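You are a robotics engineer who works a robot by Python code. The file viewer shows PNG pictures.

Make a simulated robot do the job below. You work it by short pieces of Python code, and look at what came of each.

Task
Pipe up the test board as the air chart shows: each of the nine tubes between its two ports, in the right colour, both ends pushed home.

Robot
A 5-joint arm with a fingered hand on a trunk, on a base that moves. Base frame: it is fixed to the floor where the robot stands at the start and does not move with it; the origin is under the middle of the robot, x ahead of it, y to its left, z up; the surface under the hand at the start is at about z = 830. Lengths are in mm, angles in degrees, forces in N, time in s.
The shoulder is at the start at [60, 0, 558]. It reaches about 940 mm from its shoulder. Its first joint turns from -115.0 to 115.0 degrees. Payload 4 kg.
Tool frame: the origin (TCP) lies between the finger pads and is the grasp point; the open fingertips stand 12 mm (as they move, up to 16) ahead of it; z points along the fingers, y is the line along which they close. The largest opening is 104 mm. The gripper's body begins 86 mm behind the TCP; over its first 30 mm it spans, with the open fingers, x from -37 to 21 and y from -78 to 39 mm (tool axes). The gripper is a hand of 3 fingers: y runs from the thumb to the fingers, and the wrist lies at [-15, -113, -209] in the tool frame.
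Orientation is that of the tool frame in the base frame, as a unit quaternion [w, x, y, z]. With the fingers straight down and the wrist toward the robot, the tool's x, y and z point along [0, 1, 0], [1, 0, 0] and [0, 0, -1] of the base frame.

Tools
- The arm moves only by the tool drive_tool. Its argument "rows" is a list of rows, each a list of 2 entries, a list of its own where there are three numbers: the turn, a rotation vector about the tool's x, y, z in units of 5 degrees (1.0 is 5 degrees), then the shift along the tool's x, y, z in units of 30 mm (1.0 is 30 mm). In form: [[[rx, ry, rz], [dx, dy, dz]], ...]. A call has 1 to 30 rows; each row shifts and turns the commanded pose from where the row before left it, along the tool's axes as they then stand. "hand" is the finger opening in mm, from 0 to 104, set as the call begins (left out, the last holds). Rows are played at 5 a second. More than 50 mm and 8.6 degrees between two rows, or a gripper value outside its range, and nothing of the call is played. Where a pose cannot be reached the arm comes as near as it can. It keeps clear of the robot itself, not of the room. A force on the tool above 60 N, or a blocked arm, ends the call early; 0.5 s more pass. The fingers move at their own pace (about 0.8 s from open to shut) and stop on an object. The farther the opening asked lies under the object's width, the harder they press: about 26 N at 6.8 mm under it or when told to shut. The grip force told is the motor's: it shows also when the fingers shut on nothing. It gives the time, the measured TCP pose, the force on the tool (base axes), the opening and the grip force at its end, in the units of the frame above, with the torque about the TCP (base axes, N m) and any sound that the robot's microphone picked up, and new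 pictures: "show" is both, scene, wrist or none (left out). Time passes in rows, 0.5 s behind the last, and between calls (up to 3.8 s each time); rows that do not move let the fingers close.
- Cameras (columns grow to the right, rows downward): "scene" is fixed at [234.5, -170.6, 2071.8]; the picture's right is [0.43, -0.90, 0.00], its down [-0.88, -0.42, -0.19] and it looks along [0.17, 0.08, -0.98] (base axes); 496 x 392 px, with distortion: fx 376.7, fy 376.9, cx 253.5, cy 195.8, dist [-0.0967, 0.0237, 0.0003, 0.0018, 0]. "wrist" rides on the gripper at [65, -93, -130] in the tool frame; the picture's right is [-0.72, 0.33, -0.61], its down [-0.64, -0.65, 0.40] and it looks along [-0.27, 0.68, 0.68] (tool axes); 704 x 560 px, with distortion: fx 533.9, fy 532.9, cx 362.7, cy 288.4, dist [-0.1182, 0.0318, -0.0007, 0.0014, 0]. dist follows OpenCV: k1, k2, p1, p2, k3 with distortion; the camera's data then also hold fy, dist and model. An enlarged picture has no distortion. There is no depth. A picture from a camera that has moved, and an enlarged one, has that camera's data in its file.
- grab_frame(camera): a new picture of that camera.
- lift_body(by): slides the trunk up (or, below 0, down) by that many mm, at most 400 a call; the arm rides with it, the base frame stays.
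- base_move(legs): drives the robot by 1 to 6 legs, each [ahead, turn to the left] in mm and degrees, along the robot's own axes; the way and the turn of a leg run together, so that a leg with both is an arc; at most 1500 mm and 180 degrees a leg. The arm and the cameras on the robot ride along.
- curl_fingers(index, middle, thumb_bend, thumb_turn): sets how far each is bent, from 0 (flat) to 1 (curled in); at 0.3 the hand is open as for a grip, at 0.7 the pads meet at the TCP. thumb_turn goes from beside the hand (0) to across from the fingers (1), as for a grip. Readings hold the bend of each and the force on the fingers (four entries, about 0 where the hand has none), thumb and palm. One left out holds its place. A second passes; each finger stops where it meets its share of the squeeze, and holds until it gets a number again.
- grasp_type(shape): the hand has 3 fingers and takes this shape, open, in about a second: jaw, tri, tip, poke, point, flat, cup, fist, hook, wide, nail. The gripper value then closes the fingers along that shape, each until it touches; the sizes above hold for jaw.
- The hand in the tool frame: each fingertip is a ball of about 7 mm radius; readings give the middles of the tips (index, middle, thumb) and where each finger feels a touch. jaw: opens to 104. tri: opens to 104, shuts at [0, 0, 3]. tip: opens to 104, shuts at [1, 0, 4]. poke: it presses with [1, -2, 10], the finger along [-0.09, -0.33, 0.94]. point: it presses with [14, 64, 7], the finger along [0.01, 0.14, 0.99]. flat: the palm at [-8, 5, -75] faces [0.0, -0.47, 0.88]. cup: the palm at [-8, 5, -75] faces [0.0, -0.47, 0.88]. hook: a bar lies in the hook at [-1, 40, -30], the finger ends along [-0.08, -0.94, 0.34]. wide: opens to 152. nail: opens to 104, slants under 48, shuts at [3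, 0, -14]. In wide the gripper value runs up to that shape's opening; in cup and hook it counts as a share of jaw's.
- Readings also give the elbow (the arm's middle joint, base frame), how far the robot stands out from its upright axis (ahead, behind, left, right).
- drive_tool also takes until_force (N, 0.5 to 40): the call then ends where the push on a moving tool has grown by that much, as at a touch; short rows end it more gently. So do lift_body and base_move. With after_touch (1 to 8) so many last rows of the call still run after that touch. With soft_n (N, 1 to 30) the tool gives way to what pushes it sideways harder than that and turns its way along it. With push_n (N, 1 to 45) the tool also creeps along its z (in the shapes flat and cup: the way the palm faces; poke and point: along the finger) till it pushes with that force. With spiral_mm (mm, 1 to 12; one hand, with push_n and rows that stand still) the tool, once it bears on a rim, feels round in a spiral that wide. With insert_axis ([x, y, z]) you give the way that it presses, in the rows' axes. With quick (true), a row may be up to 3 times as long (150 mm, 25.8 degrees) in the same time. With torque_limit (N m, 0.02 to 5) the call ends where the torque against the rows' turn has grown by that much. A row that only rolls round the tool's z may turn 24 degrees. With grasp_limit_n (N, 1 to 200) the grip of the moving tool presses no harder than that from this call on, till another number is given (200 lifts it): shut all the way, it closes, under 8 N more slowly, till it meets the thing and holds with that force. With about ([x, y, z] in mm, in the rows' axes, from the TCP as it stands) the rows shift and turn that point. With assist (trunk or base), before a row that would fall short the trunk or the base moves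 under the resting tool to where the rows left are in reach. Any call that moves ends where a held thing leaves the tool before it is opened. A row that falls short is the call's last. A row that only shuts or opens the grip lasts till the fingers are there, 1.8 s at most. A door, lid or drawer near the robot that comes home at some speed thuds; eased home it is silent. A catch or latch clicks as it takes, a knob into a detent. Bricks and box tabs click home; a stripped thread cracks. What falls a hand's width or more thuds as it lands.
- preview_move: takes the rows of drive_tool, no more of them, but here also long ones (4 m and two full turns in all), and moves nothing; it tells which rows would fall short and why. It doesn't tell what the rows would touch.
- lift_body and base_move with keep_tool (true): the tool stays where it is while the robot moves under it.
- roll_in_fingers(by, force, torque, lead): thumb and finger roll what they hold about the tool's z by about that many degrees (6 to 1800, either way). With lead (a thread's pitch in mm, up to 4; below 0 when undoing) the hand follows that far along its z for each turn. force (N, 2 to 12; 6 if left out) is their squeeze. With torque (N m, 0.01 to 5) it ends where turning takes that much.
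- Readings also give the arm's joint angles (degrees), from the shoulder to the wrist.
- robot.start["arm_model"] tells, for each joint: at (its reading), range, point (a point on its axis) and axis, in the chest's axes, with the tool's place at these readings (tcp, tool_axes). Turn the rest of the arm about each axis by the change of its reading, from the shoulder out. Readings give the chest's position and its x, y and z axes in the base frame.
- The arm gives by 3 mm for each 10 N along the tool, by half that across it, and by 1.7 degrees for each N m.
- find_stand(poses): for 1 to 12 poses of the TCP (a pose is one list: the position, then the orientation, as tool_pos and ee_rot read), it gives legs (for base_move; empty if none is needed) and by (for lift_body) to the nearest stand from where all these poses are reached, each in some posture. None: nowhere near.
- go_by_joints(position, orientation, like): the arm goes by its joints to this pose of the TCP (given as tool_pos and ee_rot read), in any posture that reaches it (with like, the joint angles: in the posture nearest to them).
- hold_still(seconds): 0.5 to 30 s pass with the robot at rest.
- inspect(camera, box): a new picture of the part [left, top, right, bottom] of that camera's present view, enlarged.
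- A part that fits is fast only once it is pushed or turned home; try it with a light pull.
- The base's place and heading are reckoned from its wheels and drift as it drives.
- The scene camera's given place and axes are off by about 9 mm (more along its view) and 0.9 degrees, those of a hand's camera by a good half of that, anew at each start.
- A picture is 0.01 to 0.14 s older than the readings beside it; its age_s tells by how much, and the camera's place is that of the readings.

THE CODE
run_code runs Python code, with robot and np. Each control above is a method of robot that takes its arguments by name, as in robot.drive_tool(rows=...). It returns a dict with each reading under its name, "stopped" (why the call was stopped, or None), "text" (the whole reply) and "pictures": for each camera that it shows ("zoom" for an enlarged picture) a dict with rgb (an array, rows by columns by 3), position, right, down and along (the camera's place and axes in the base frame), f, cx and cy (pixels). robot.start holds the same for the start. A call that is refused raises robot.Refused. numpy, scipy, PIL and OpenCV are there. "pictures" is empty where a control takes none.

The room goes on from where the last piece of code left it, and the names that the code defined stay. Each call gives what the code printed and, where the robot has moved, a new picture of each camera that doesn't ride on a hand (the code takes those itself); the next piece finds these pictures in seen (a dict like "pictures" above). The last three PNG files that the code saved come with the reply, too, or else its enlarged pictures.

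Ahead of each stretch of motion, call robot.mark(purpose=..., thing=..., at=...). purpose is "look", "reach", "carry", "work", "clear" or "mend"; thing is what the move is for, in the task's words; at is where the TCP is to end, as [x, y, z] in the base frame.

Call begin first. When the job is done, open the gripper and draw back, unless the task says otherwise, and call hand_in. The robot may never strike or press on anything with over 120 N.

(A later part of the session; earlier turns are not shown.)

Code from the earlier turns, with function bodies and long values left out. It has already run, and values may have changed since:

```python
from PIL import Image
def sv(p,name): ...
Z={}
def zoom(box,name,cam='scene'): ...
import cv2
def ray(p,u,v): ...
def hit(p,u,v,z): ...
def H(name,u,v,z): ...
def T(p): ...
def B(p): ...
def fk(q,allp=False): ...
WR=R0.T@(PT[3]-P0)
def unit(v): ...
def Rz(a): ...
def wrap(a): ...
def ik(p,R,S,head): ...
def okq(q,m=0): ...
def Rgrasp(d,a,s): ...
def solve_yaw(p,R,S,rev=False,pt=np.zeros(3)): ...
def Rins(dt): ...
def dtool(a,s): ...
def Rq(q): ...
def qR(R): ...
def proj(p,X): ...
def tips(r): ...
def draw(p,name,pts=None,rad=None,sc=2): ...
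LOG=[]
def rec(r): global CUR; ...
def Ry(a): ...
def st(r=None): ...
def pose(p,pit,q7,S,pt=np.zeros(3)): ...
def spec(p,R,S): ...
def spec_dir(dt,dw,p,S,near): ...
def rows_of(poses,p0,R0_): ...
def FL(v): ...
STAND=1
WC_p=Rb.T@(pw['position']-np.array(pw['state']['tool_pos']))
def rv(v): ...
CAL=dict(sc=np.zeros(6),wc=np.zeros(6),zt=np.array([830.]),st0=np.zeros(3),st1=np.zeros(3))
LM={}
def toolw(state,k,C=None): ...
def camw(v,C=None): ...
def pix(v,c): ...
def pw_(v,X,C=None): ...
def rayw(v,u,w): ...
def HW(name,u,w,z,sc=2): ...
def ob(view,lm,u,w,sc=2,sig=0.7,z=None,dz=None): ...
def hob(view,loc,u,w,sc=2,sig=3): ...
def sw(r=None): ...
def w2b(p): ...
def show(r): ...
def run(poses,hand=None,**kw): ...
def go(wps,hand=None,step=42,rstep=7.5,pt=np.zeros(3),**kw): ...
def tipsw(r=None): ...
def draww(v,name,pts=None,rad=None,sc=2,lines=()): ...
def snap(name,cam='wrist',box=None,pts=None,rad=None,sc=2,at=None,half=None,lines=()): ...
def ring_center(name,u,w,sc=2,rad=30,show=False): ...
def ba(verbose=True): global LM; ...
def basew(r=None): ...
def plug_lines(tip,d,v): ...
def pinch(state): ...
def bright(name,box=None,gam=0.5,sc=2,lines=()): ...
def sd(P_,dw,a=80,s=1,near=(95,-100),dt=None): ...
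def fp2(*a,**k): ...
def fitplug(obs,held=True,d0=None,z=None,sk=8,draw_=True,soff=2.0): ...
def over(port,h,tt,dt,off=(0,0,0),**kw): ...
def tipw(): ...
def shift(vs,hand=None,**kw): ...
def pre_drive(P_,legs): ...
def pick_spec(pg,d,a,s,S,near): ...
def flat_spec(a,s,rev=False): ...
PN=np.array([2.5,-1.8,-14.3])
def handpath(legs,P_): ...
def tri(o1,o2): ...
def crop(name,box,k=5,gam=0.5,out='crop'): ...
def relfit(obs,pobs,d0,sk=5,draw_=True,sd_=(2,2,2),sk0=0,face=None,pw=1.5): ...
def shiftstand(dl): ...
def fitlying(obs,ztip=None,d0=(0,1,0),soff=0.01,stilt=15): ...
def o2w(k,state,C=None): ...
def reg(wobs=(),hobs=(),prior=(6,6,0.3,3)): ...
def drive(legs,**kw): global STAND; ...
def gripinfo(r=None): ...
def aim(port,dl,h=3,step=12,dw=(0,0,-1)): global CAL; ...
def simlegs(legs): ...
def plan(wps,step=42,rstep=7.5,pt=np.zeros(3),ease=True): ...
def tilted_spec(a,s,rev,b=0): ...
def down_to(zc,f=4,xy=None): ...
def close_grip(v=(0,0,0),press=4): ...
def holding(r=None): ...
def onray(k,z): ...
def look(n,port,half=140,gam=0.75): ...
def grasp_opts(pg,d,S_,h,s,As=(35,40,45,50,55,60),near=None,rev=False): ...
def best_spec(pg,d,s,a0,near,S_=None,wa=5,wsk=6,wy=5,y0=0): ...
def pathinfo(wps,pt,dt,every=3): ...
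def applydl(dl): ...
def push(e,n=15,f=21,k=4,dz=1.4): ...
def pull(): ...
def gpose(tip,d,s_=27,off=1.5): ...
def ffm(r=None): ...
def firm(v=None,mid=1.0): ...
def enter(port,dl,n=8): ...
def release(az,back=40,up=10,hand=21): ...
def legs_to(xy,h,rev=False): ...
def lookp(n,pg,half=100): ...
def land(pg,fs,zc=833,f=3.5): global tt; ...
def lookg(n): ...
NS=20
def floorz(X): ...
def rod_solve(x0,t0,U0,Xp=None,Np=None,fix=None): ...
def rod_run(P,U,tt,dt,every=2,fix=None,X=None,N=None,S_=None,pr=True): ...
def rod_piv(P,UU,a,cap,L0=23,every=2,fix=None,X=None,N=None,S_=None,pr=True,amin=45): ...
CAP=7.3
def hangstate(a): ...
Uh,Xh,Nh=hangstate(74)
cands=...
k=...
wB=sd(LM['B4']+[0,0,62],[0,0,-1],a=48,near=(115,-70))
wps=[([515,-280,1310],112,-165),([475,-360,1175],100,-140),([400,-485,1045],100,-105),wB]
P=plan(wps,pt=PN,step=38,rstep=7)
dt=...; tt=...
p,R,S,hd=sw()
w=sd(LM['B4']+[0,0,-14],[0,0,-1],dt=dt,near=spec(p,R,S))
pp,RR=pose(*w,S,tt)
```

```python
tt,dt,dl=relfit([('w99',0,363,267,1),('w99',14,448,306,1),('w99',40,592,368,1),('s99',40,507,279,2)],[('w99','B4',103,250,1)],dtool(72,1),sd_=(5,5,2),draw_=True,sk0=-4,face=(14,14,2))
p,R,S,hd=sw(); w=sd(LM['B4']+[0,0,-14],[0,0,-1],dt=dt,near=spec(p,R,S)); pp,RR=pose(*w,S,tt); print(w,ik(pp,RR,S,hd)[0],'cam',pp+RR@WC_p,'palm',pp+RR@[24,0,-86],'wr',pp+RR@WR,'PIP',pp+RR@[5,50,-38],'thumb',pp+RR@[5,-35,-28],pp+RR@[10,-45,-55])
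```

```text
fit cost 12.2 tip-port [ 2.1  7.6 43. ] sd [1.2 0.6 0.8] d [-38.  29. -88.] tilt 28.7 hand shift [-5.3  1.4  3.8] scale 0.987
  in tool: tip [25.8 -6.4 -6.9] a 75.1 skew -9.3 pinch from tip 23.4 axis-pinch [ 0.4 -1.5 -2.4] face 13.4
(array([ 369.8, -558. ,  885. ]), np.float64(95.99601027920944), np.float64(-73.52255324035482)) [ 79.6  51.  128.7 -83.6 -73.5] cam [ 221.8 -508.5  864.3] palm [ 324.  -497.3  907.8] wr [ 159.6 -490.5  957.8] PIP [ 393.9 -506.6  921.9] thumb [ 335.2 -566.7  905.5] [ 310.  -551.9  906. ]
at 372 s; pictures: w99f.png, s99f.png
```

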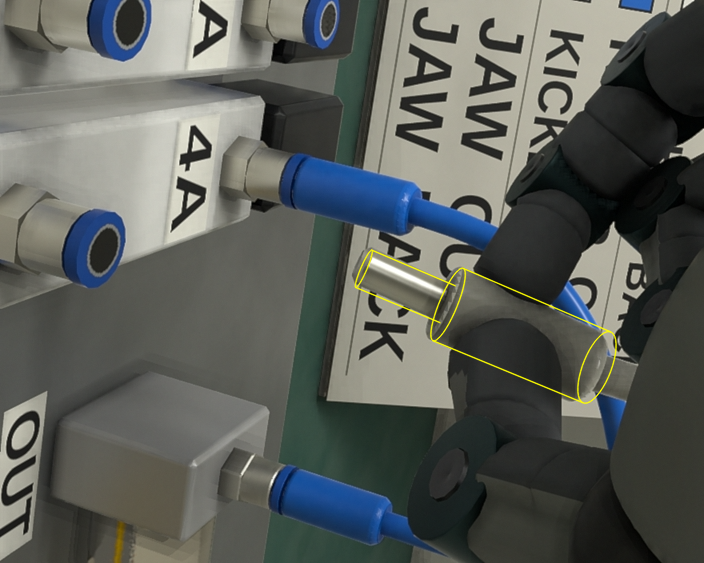

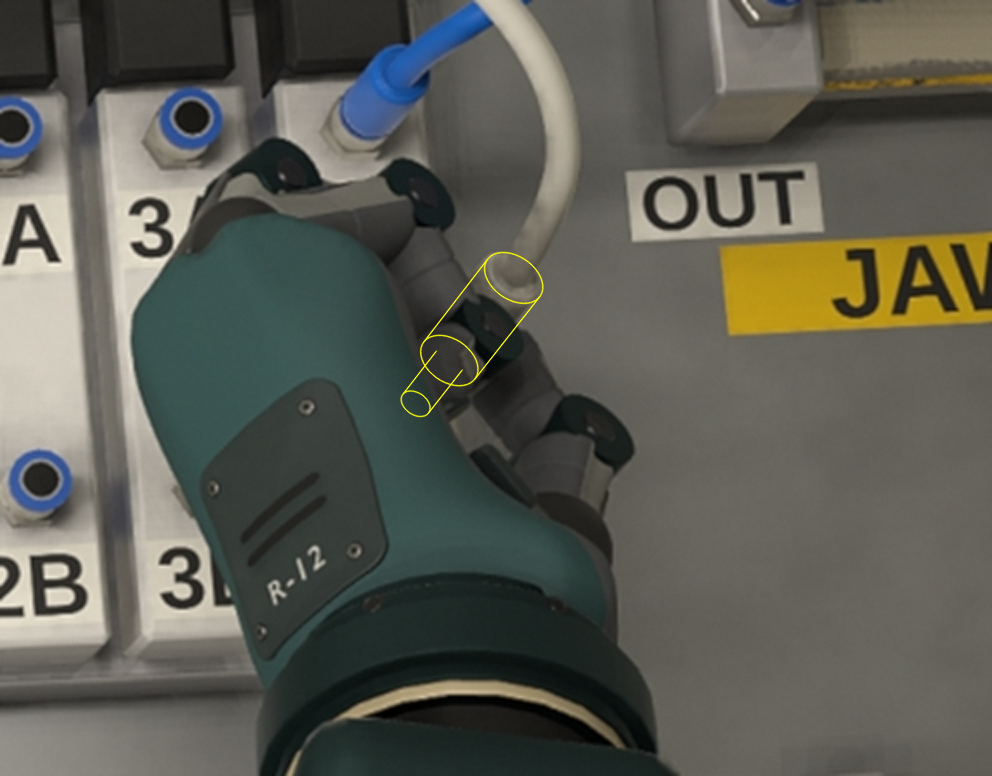

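```python
p,R,S,hd=sw(); g=p+R@PN
snap('w100',at=g,half=90,sc=1); snap('s100','scene',at=g+[0,0,15],half=14,sc=None); bright('s100',gam=0.8)
```

```text
at 376 s; pictures: w100.png, s100b.png
```

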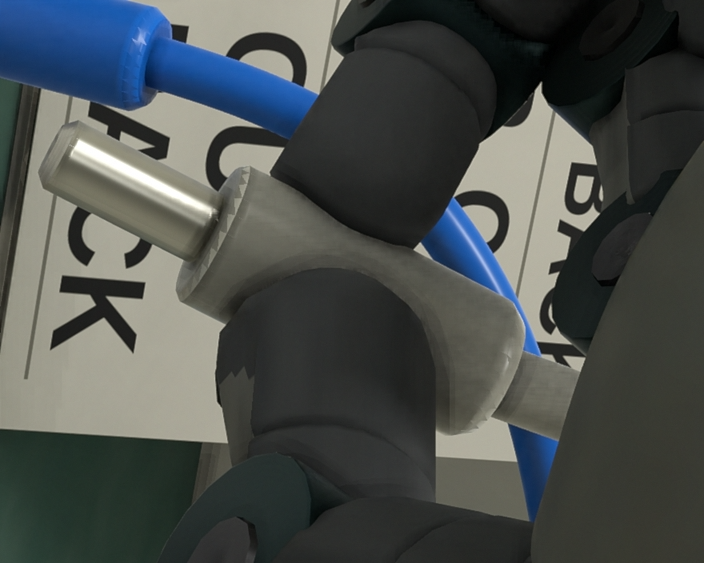

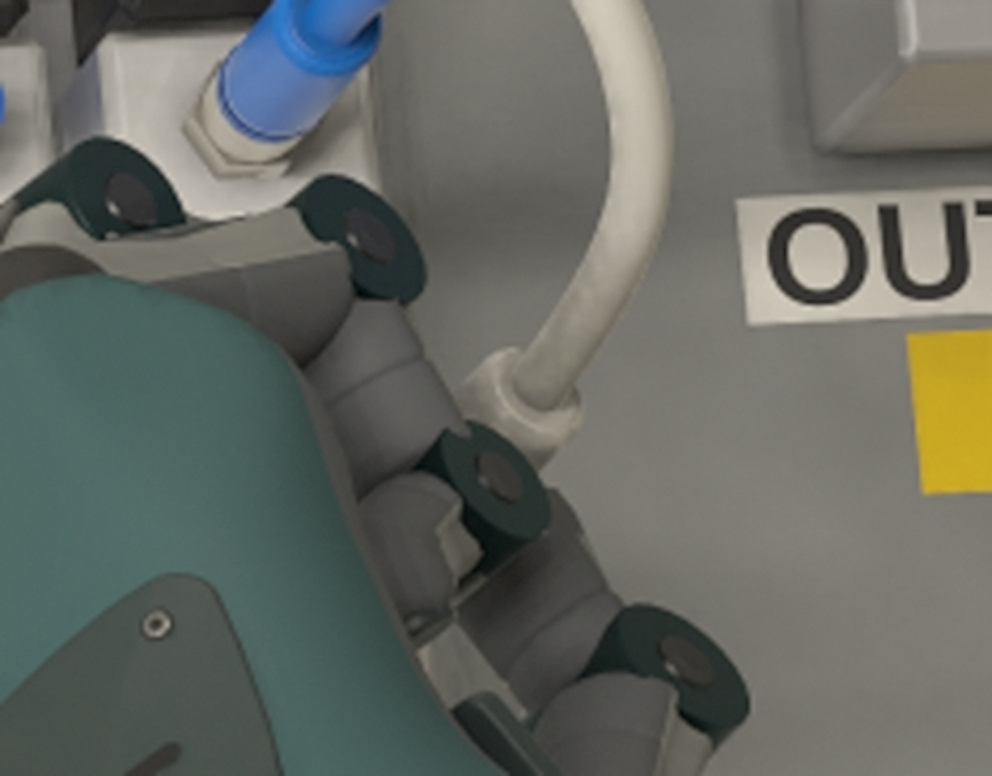

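```python
applydl(dl); dta=unit(dtool(69,1)+[0,-0.10,0])
p,R,S,hd=sw(); w=sd(LM['B4']+[0,0,6],[0,0,-1],dt=dta,near=spec(p,R,S)); print(w)
r=go([(LM['B4']+[0,2,26],0.4*122+0.6*w[1],0.4*-62+0.6*w[2]),w],pt=tt,step=12,rstep=5); gripinfo(); look(101,'B4',half=115)
```

```text
(array([ 369.8, -558. ,  905. ]), np.float64(102.9969624841087), np.float64(-72.43414725593398))
t 382.0 stop None | p [ 382.9 -568.   926.9] spec [102.7 -72.5] F [-0.5 -0.7  0.3] M [-41. -12. -20.] gap 4.4 grip 21.3 ff [22.5, 0.1, 0.0, 0.1, 21.5, 0.1]
   > touch: [[2.3, 4.0, -11.0], -, [2.7, -6.0, -9.6]]
   > joints allow a turn about the tool's z of: [0.0, 0.0]
382.0 gap 4.4 grip 21.3 ff 22.5 21.5 balls 19.6 touch-centre [-0.1  1.1  4.4]
at 382 s; pictures: scene, w101b.png, s101.png
```

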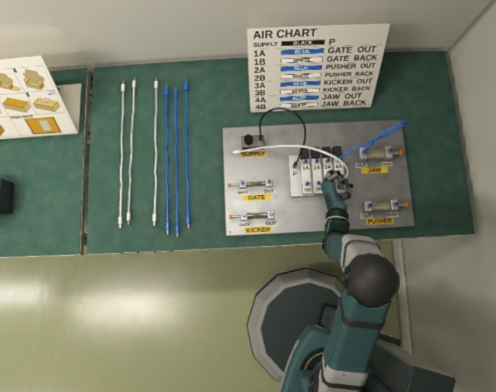

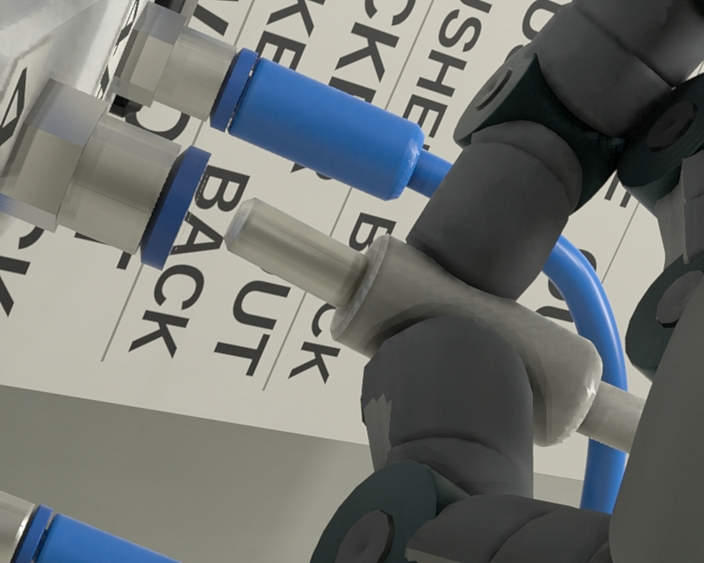

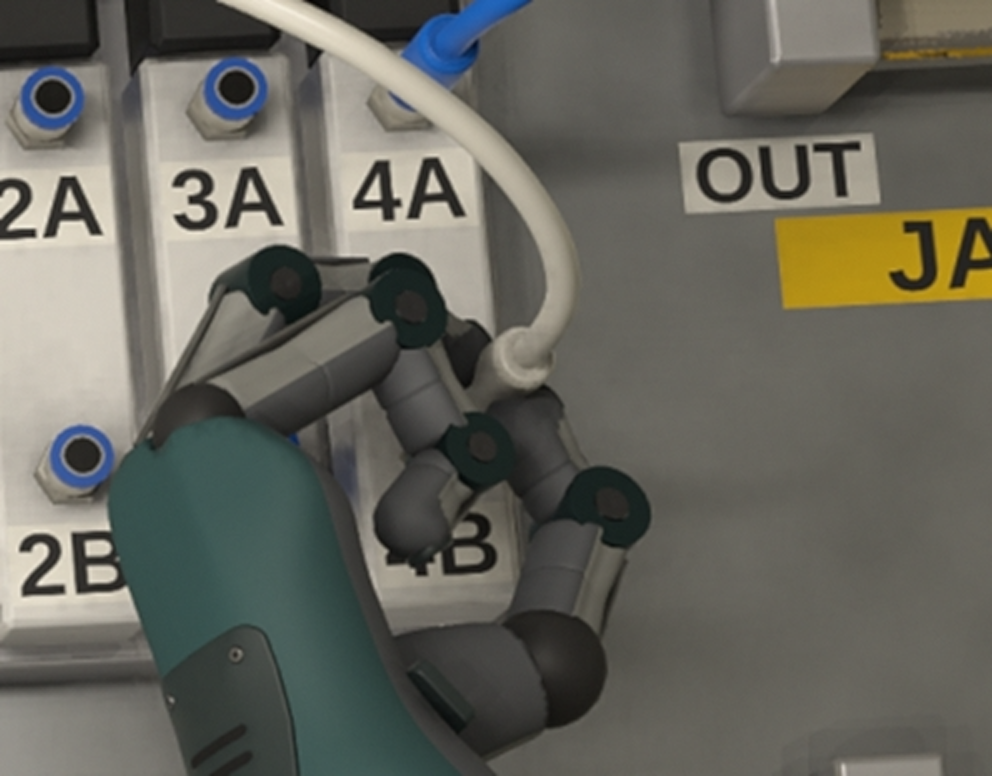

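```python
tt,dt,dl=relfit([('w101',0,238,225,1),('w101',14,362,290,1),('w101',40,570,392,1),('s101',40,524,357,2)],[('w101','B4',187,210,1),('w101','A4',246,92,1)],dt,sd_=(4,4,2),draw_=True,sk0=-7,face=(14,16,3))
```

```text
fit cost 6.4 tip-port [-1.2  0.9  5.4] sd [1.5 0.5 0.2] d [-16.  12. -98.] tilt 11.3 hand shift [-2.7  0.6  0.2] scale 1.007
  in tool: tip [26.3 -4.9 -6.4] a 80.3 skew -8.6 pinch from tip 24.4 axis-pinch [-0.  -0.3 -0.1] face 16.9
at 382 s; pictures: w101f.png, s101f.png
```

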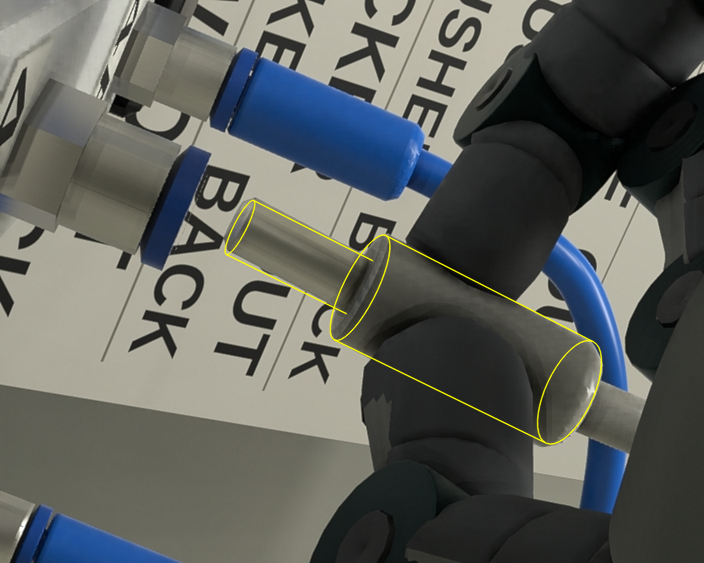

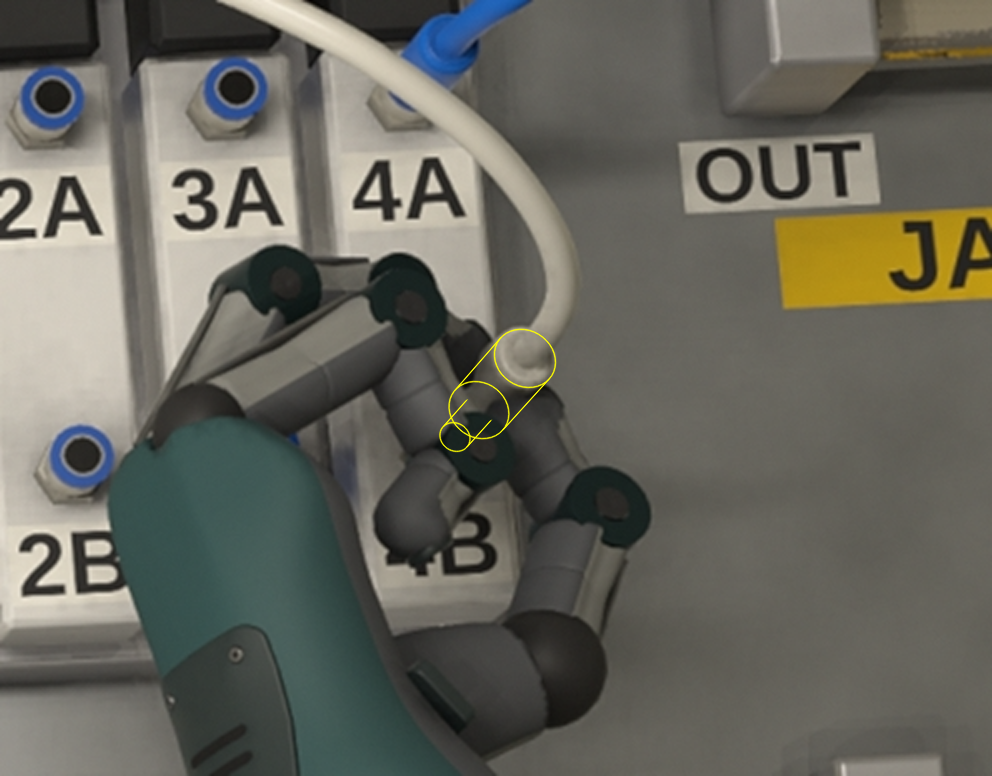

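```python
r=enter('B4',dl,n=10); look(102,'B4',half=110)
```

```text
[ 1.2 -0.9 -5.4]
t 384.4 stop stopped in row 7: the force on the tool changed by as much as was asked; the commanded pose now lies on the row's line, as far along as the tool got | p [ 382.  -566.8  923.4] spec [102.8 -72.4] F [-0.3  0.7  1.4] M [-30.  50. -20.] gap 4.4 grip 21.1 ff [22.4, 0.0, 0.0, 0.0, 21.4, 0.0]
   > touch: [[3.1, 4.6, -11.1], -, [2.4, -7.0, -9.8]]
   > joints allow a turn about the tool's z of: [0.0, -10.0]
   > stopped in row 7: the force on the tool changed by as much as was asked; the commanded pose now lies on the row's line, as far along as the tool got
384.4 gap 4.4 grip 21.1 ff 22.4 21.4 balls 19.1 touch-centre [0.8 0.5 4.2]
tip [0.7 1.6 1.7] pinch [ 4.5 -1.2 25.4]
at 384 s; pictures: scene, w102b.png, s102.png
```

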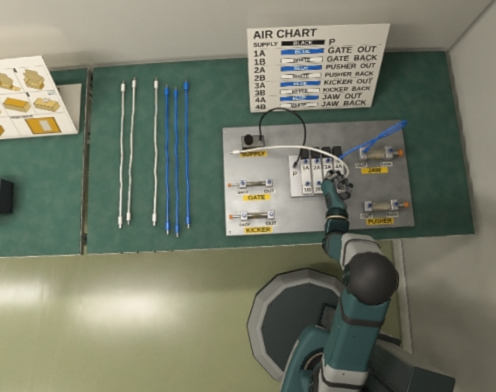

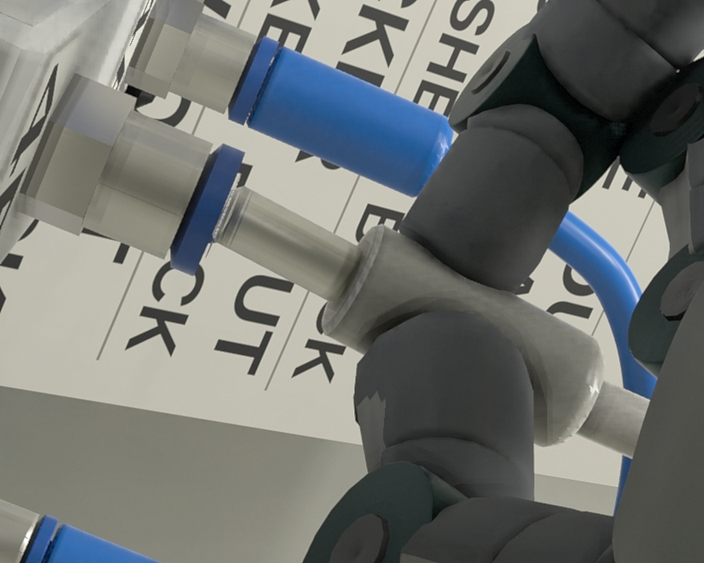

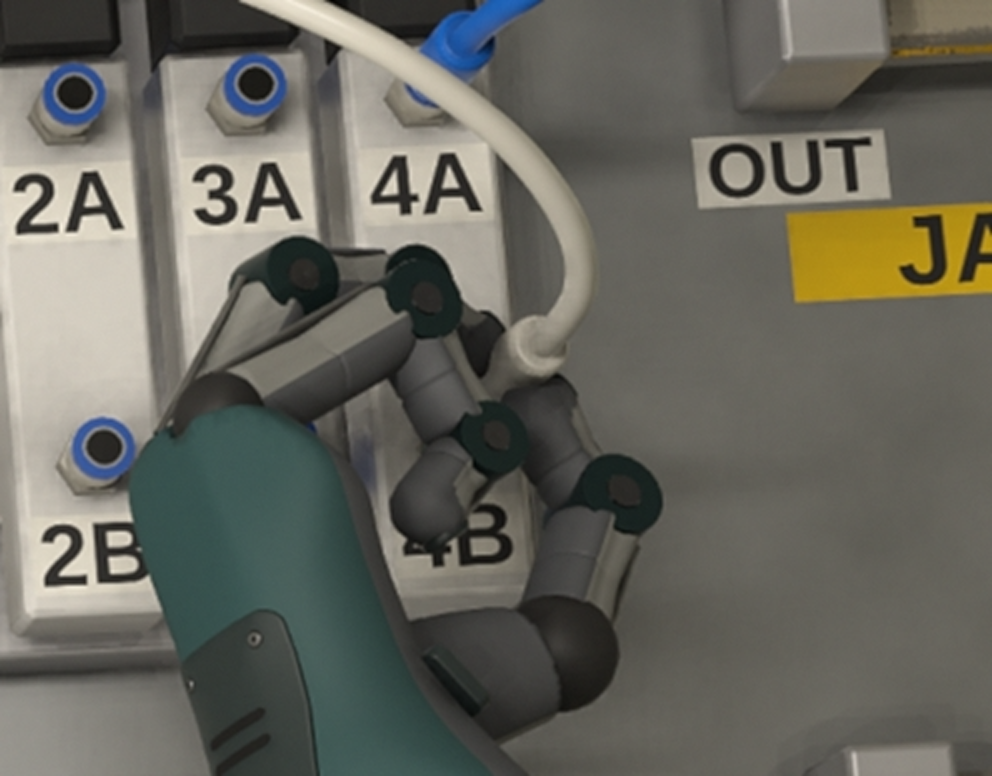

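```python
p,R,S,hd=sw()
snap('w103',at=LM['B4']+[0,0,4],half=45,sc=None); bright('w103',sc=1,gam=0.8)
tt,dt,dl=relfit([('w102',0,230,213,1),('w102',14,354,283,1),('w102',40,570,391,1),('s102',40,535,346,2)],[('w102','B4',220,211,1),('w102','A4',268,83,1)],dt,sd_=(4,4,2),draw_=False,sk0=-7,face=(14,17,3))
```

```text
fit cost 12.2 tip-port [-0.1  0.2  1. ] sd [1.4 0.5 0.2] d [-17.  13. -98.] tilt 12.4 hand shift [-0.5 -1.6 -1.3] scale 1.000
  in tool: tip [26.  -5.  -6.9] a 81.3 skew -8.7 pinch from tip 23.8 axis-pinch [-0.  -0.2 -0. ] face 17.9
at 384 s; pictures: w103b.png
```

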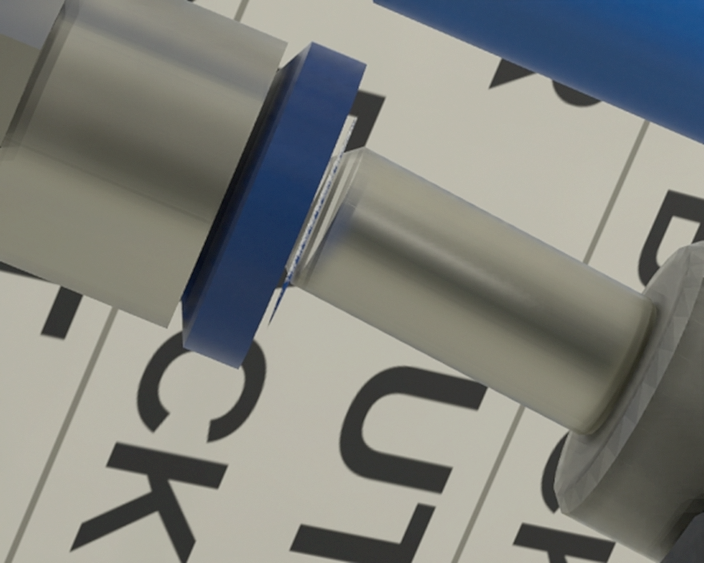

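```python
applydl(dl); p,R,S,hd=sw(); e=LM['B4']-(p+R@(tt-24*dt)); print(e)
r=shift([[0,0,-1.2]]+[[e[0]*f,e[1]*f,-1.2-2.8*f] for f in (0.2,0.4,0.6,0.8,1)],until_force=9); gripinfo(); print(sw()[0]+sw()[1]@pinch(CUR)-LM['B4'])
look(104,'B4',half=110)
```

```text
[ -4.    2.9 -24.4]
t 385.9 stop None | p [ 378.7 -565.6  919.8] spec [102.5 -72.3] F [ 1.9 -0.8  7.6] M [ 22.  -1. -30.] gap 4.4 grip 20.8 ff [20.7, 0.0, 0.1, 0.0, 21.7, 0.0]
   > touch: [[4.0, 3.6, -11.6], -, [3.3, -7.2, -9.9]]
   > joints allow a turn about the tool's z of: [0.0, -10.0]
385.9 gap 4.4 grip 20.8 ff 20.7 21.7 balls 19.4 touch-centre [1.8 0.1 3.9]
[ 0.4  0.2 20.9]
at 386 s; pictures: scene, w104b.png, s104.png
```

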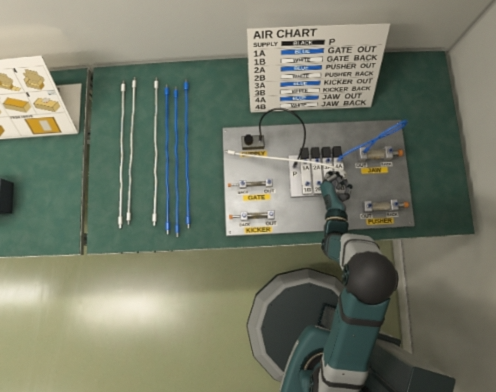

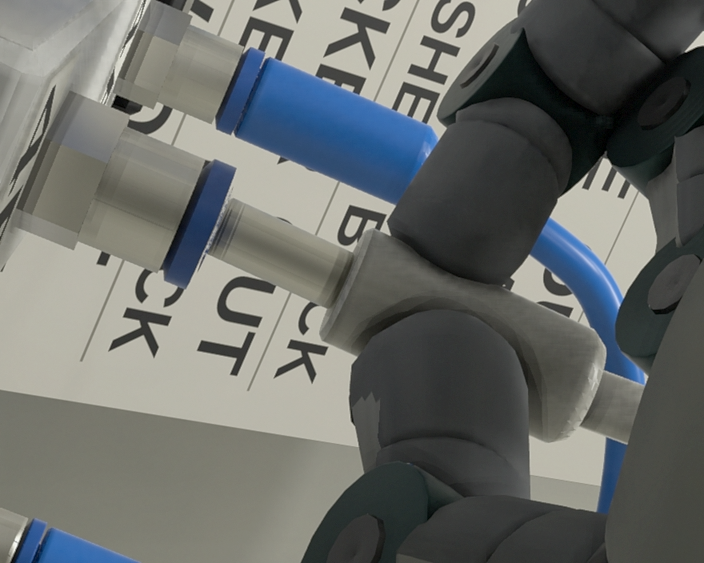

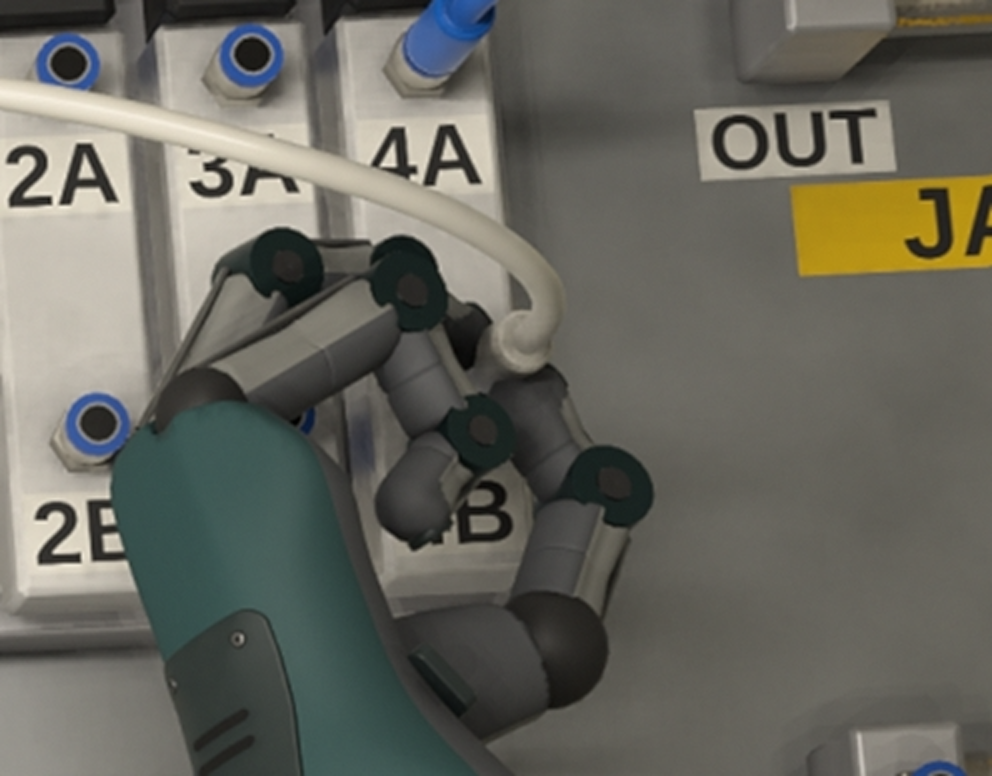

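```python
print(HW('s104',520,343,899+38)-LM['B4'], HW('s104',97,424,899)-LM['B2'],HW('s104',252,55,899)-LM['A3'])
snap('w105',at=LM['B4']+[0,0,4],half=45,sc=None); bright('w105',sc=1,gam=0.8)
```

```text
[ 3.2 -1.3 38. ] [-0.3  0.1  0. ] [-0.3 -0.2  0. ]
at 387 s; pictures: w105b.png
```

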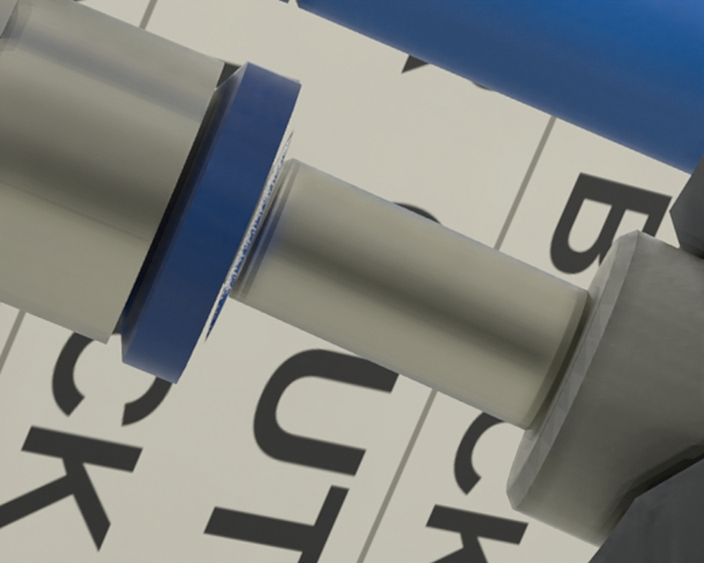

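```python
r=rec(robot.hold_still(seconds=1.0)); print(T(r['mean force']),T(r['ft_torque'])*1000); gripinfo(); p,R,S,hd=sw(); print(p-LM['B4'])
print([T(l['mean force']) for l in LOG if 'mean force' in l and l['grip_force']<1][-4:], [np.round(T(l['wrist_force']),1) for l in LOG[-8:]])
```

```text
[ 2.3 -0.4  7.6] [27.9 30.4 20. ]
387.8 gap 4.4 grip 21.1 ff 21.2 21.3 balls 19.4 touch-centre [1.1 0.8 3.9]
[ 8.7 -7.4 20.7]
[array([ 0.3, -0.1,  1.6]), array([-0.5, -0.5,  0.1]), array([-0.3,  0.4,  2.4]), array([-1.7,  1.7,  7.2])] [array([-0.1, -0.5, -0.1]), array([-0.,  1.,  0.]), array([ 0.3, -0.4, -0.1]), array([-0.1, -0.3, -0.5]), array([-0.5, -0.7,  0.3]), array([-0.3,  0.7,  1.4]), array([ 1.9, -0.8,  7.6]), array([ 2.5, -0.7,  7.2])]
at 388 s; pictures: scene
```

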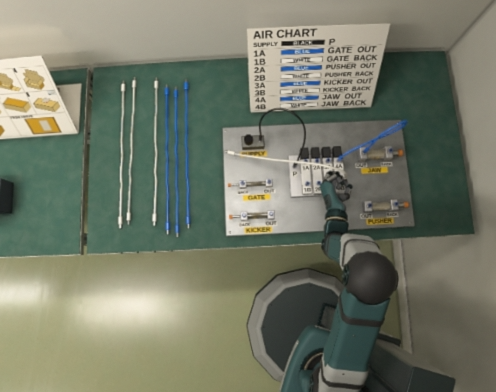

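```python
r=shift([[0,0,3],[0.6,-0.1,5],[2,-0.4,5]]); print(T(r['wrist_force']))
r=shift([[0,0,-1.3*i] for i in range(1,9)],until_force=5); gripinfo(); print(sw()[0]+sw()[1]@pinch(CUR)-LM['B4'])
snap('w106',at=LM['B4']+[0,0,4],half=45,sc=None); bright('w106',sc=1,gam=0.8); snap('s106','scene',at=LM['B4']+[0,0,30],half=20)
```

```text
t 389.5 stop None | p [ 379.7 -565.6  923.5] spec [102.8 -72.5] F [0.4 0.6 0.4] M [-36.  -3. -20.] gap 4.6 grip 20.6 ff [19.8, 0.1, 0.0, 0.1, 21.0, 0.0]
   > touch: [[3.5, 4.7, -10.8], -, [3.6, -6.7, -10.0]]
   > joints allow a turn about the tool's z of: [0.0, -10.0]
[0.4 0.6 0.4]
t 390.9 stop stopped in row 4: the force on the tool changed by as much as was asked; the commanded pose now lies on the row's line, as far along as the tool got | p [ 379.7 -565.6  921.2] spec [102.8 -72.5] F [-0.1  0.5  2. ] M [-17.  32. -10.] gap 4.6 grip 20.3 ff [19.9, 0.0, 0.0, 0.0, 20.9, 0.0]
   > touch: [[1.4, 3.5, -11.1], -, [3.7, -7.0, -10.0]]
   > joints allow a turn about the tool's z of: [0.0, -10.0]
   > stopped in row 4: the force on the tool changed by as much as was asked; the commanded pose now lies on the row's line, as far along as the tool got
390.9 gap 4.6 grip 20.3 ff 19.9 20.9 balls 19.6 touch-centre [0.1 0.2 4.1]
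[ 1.8 -0.3 23.3]
at 391 s; pictures: scene, w106b.png, s106.png
```

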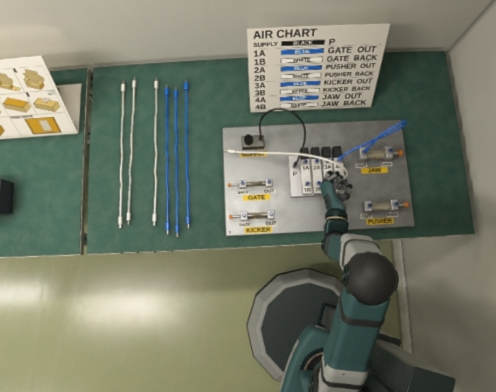

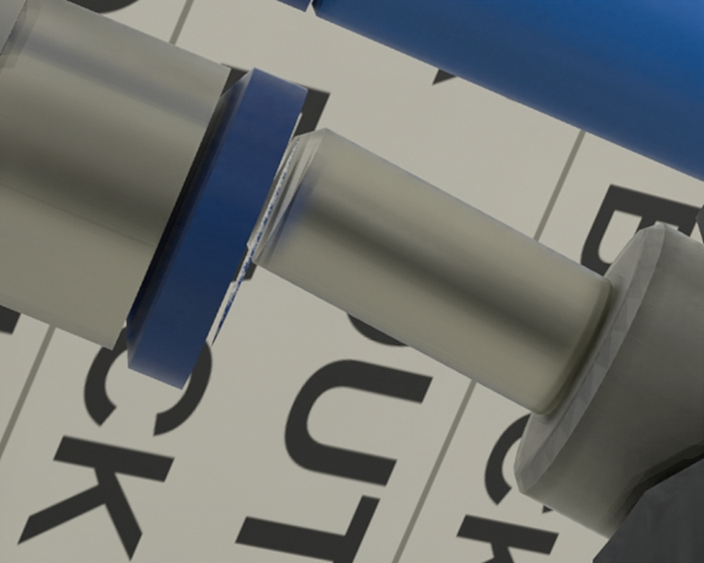

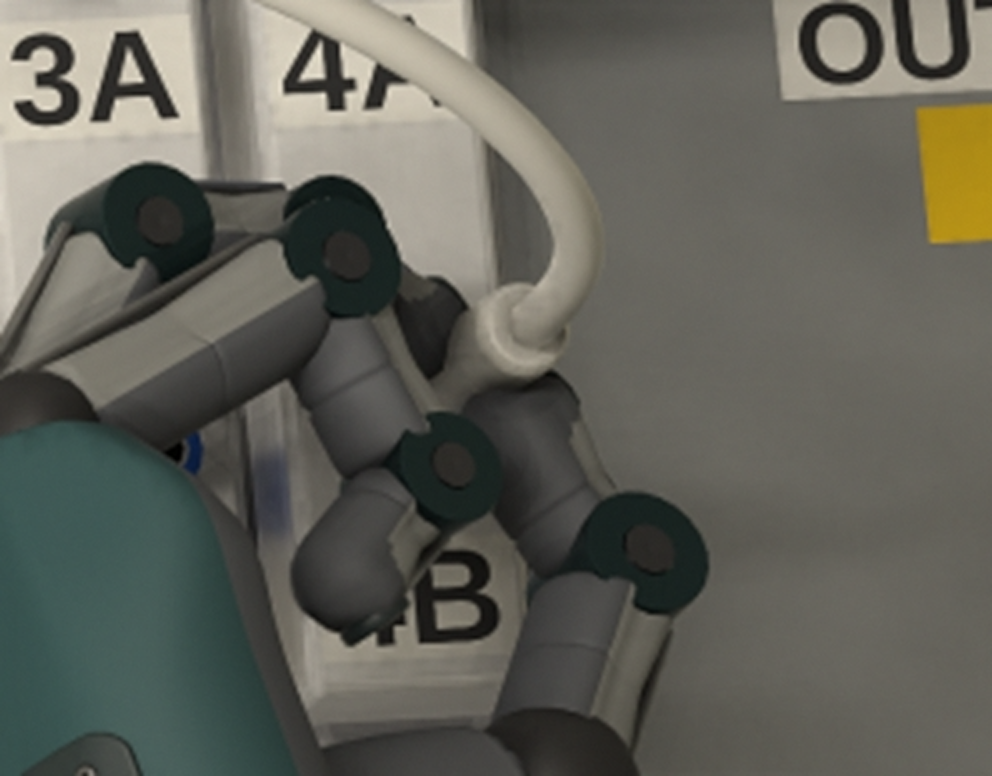

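```python
snap('s107','scene',at=LM['B4']+[0,0,22],half=11,sc=None); bright('s107',gam=0.8,lines=[LM['B4']+r_*np.c_[np.cos(np.linspace(0,6.3,30)),np.sin(np.linspace(0,6.3,30)),np.zeros(30)] for r_ in (3,7.5)]+[[LM['B4'],LM['B4']+[0,0,40]]])
tt,dt,dl=relfit([('w106',0,286,194,1),('w106',14,585,350,1),('s106',40,521,330,2),('s106',None,442,390,2)],[('w106','B4',256,232,1)],dt,sd_=(4,4,2),draw_=True,sk0=-7,face=(14,15,4))
```

```text
fit cost 4.0 tip-port [4.  0.7 0.6] sd [0.5 0.2 0.1] d [  -2.    9. -100.] tilt 5.2 hand shift [ 1.7 -0.8  0.3] scale 0.979
  in tool: tip [24.5 -2.6 -3.4] a 73.7 skew -3.4 pinch from tip 23.1 axis-pinch [-0.2  0.5  0.7] face 8.8
at 391 s; pictures: s107b.png, w106f.png, s106f.png
```

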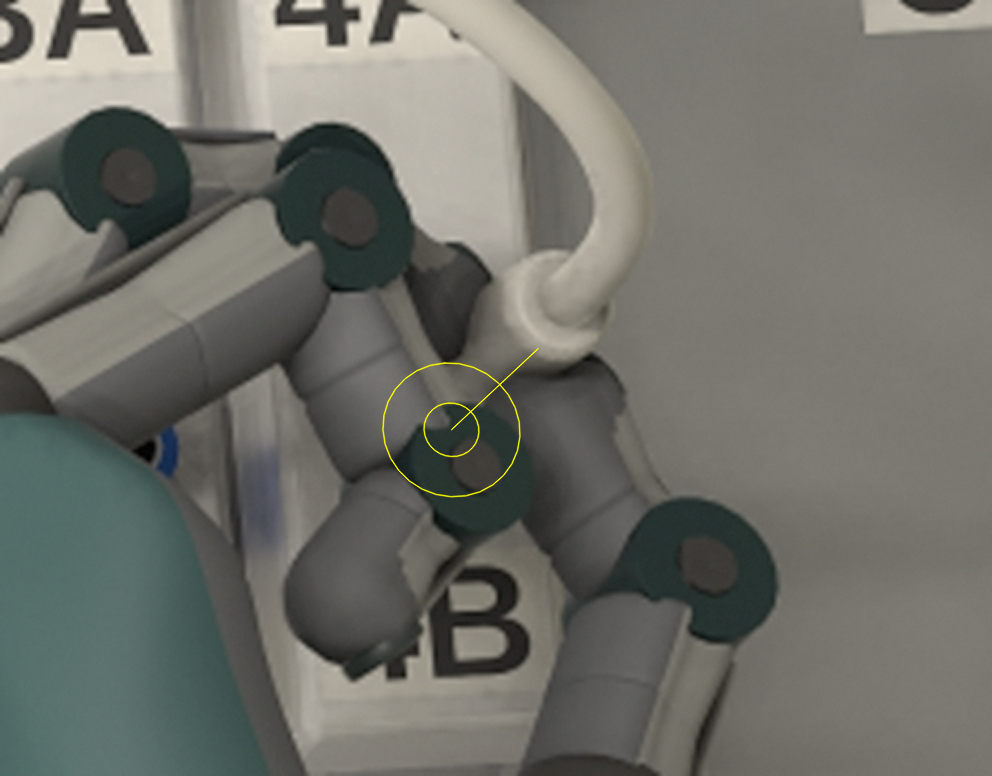

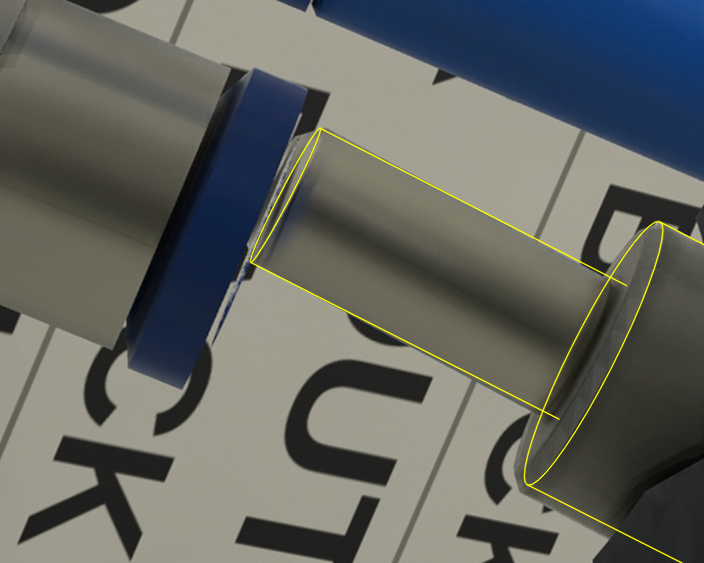

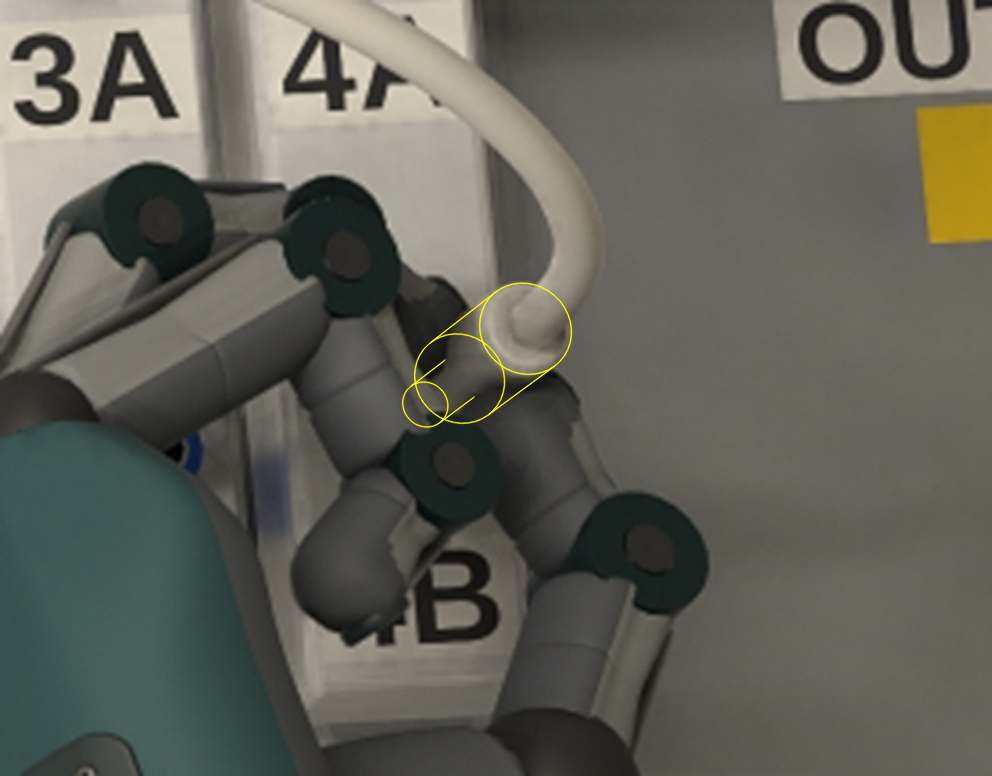

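```python
ims=[]
for n_,box in (('w103',(520,220,704,540)),('w105',(470,210,654,530)),('w106',(490,200,674,520))):
    im=np.asarray(Z[n_]['rgb']).astype(float)[box[1]:box[3],box[0]:box[2]]; g_=cv2.GaussianBlur(im,(0,0),1.2); g_=(g_-g_.min())/(np.percentile(g_,80)-g_.min())
    ims.append(cv2.resize(np.clip(g_,0,1)*255,None,fx=2,fy=2,interpolation=cv2.INTER_CUBIC))
Image.fromarray(np.clip(np.hstack(ims),0,255).astype(np.uint8)).save('cmp.png')
p,R,S,hd=sw(); print(p+R@(WC_p+CAL['wc'][:3])-LM['B4'],HW('s107',556,305,939)-LM['B4'],HW('s102',535,346,939)-LM['B4'])
```

```text
[-157.7   47.4   -4.9] [ 4.6 -2.4 40. ] [ 7.  -4.1 40. ]
at 391 s; pictures: cmp.png
```

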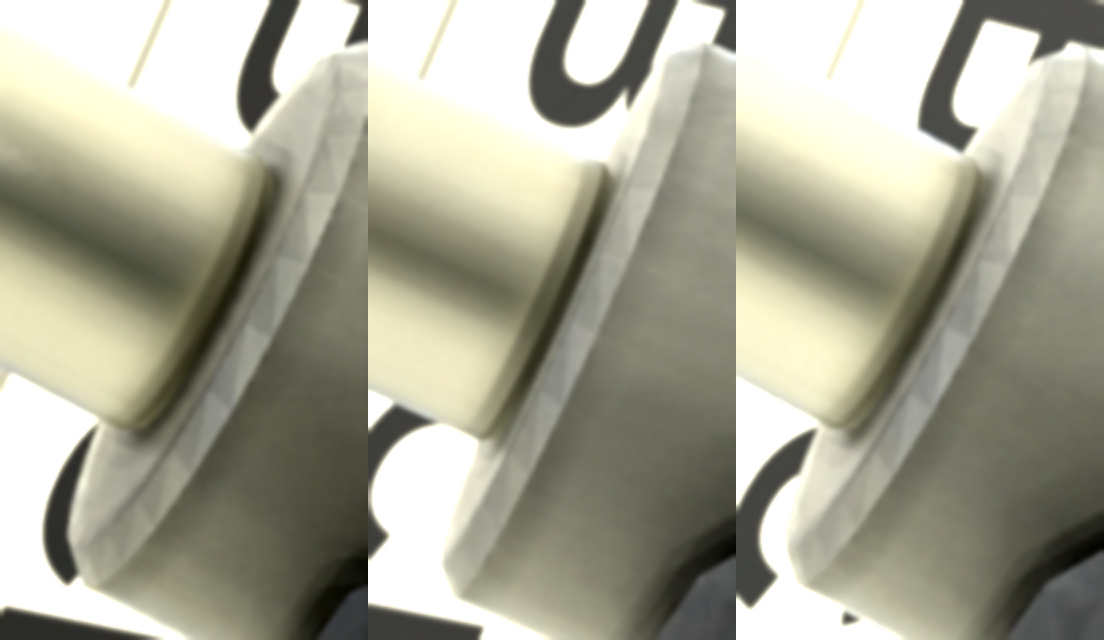

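```python
r=shift([[0,0,2.5],[-2,-0.3,3],[-3.6,-0.5,2.5]]+[[-3.6,-0.5,2.5-1.3*i] for i in range(1,10)],until_force=5); gripinfo(); print(sw()[0]+sw()[1]@pinch(CUR)-LM['B4'])
snap('w108',at=LM['B4']+[0,0,4],half=45,sc=None); bright('w108',sc=1,gam=0.8); snap('s108','scene',at=LM['B4']+[0,0,30],half=20)
```

```text
t 393.2 stop stopped in row 9: the force on the tool changed by as much as was asked; the commanded pose now lies on the row's line, as far along as the tool got | p [ 375.6 -565.3  920.7] spec [102.8 -72.5] F [-0.7 -0.7  1. ] M [-16.  54.  20.] gap 4.7 grip 20.8 ff [19.5, 0.0, 0.1, 0.0, 21.8, 0.0]
   > touch: [[1.9, 2.8, -11.0], -, [2.9, -7.7, -11.0]]
   > joints allow a turn about the tool's z of: [0.0, 0.0]
   > stopped in row 9: the force on the tool changed by as much as was asked; the commanded pose now lies on the row's line, as far along as the tool got
393.2 gap 4.7 grip 20.8 ff 19.5 21.8 balls 18.9 touch-centre [-0.3 -0.1  3.4]
[-3.1 -0.2 23.1]
at 393 s; pictures: scene, w108b.png, s108.png
```

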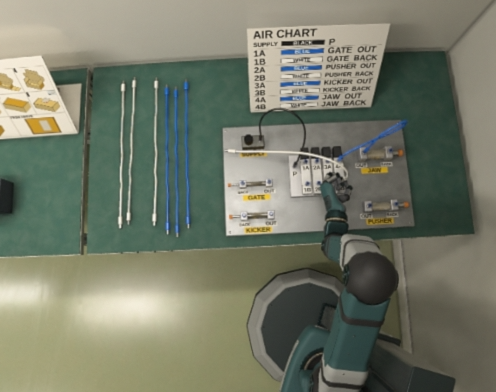

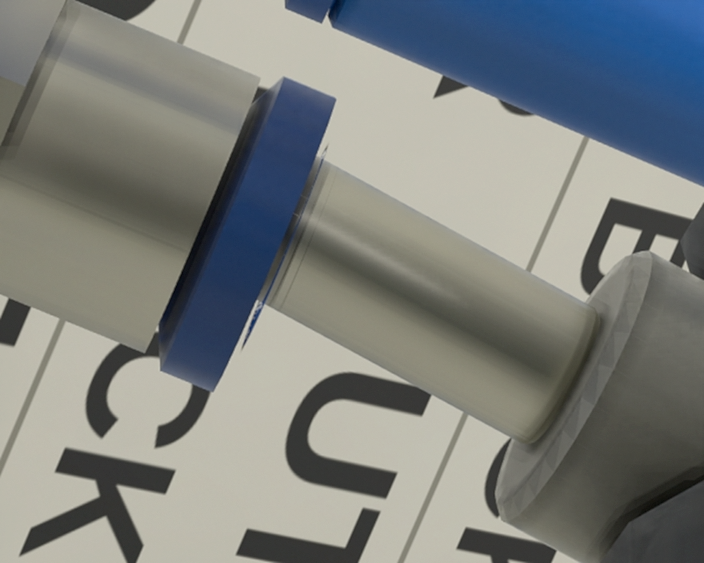

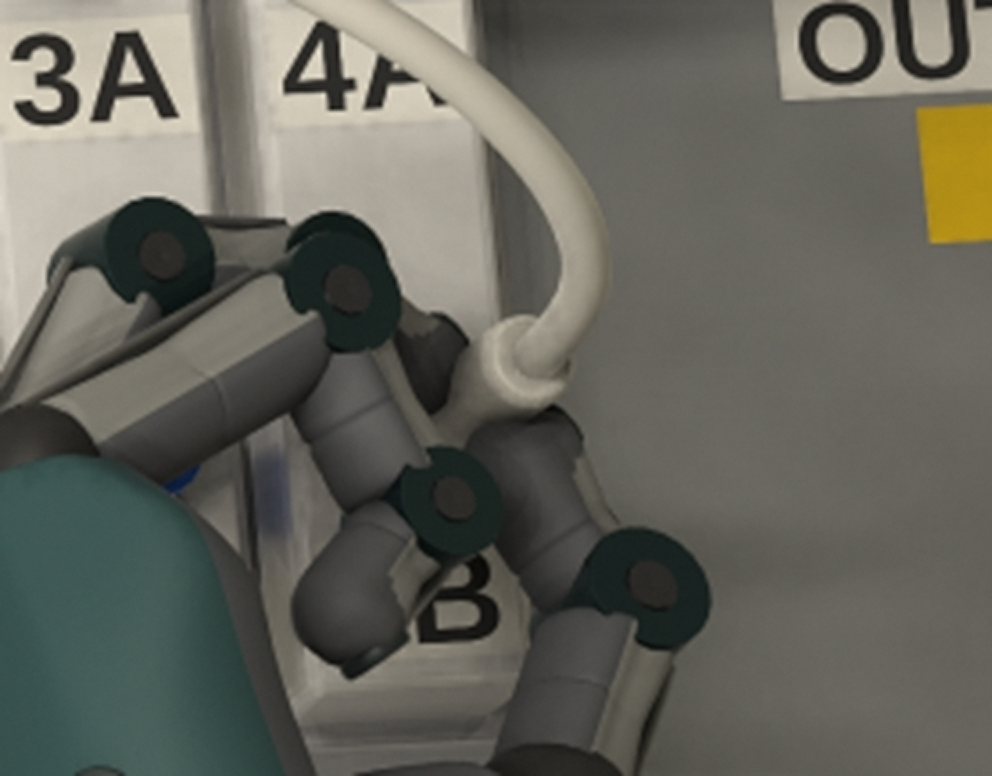

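```python
e=HW('s108',525,362,937.5)-LM['B4']; print(e)
r=push(-e[:2]*0.6,n=15,f=19); print(sw()[0]+sw()[1]@pinch(CUR)-LM['B4'])
snap('w109',at=LM['B4']+[0,0,6],half=70,sc=None); bright('w109',sc=1,gam=0.8); snap('s109','scene',at=LM['B4']+[0,0,30],half=20)
```

```text
[ 0.7 -2.9 38.5]
t 396.6 stop None | p [ 375.  -563.   903.1] spec [102.6 -72.3] F [-5.   0.3 11.9] M [30. 97. 30.] gap 4.9 grip 23.9 ff [23.7, 0.0, 0.0, 0.1, 24.2, 0.0]
   > touch: [[2.2, 3.3, -10.0], -, [1.1, -8.5, -8.4]]
   > joints allow a turn about the tool's z of: [0.0, 0.0]
   > heard: snap
396.6 gap 4.9 grip 23.9 ff 23.7 24.2 balls 18.9 touch-centre [-0.5 -0.7  5.5]
[-2.7  0.5  5.5]
at 397 s; pictures: scene, w109b.png, s109.png
```

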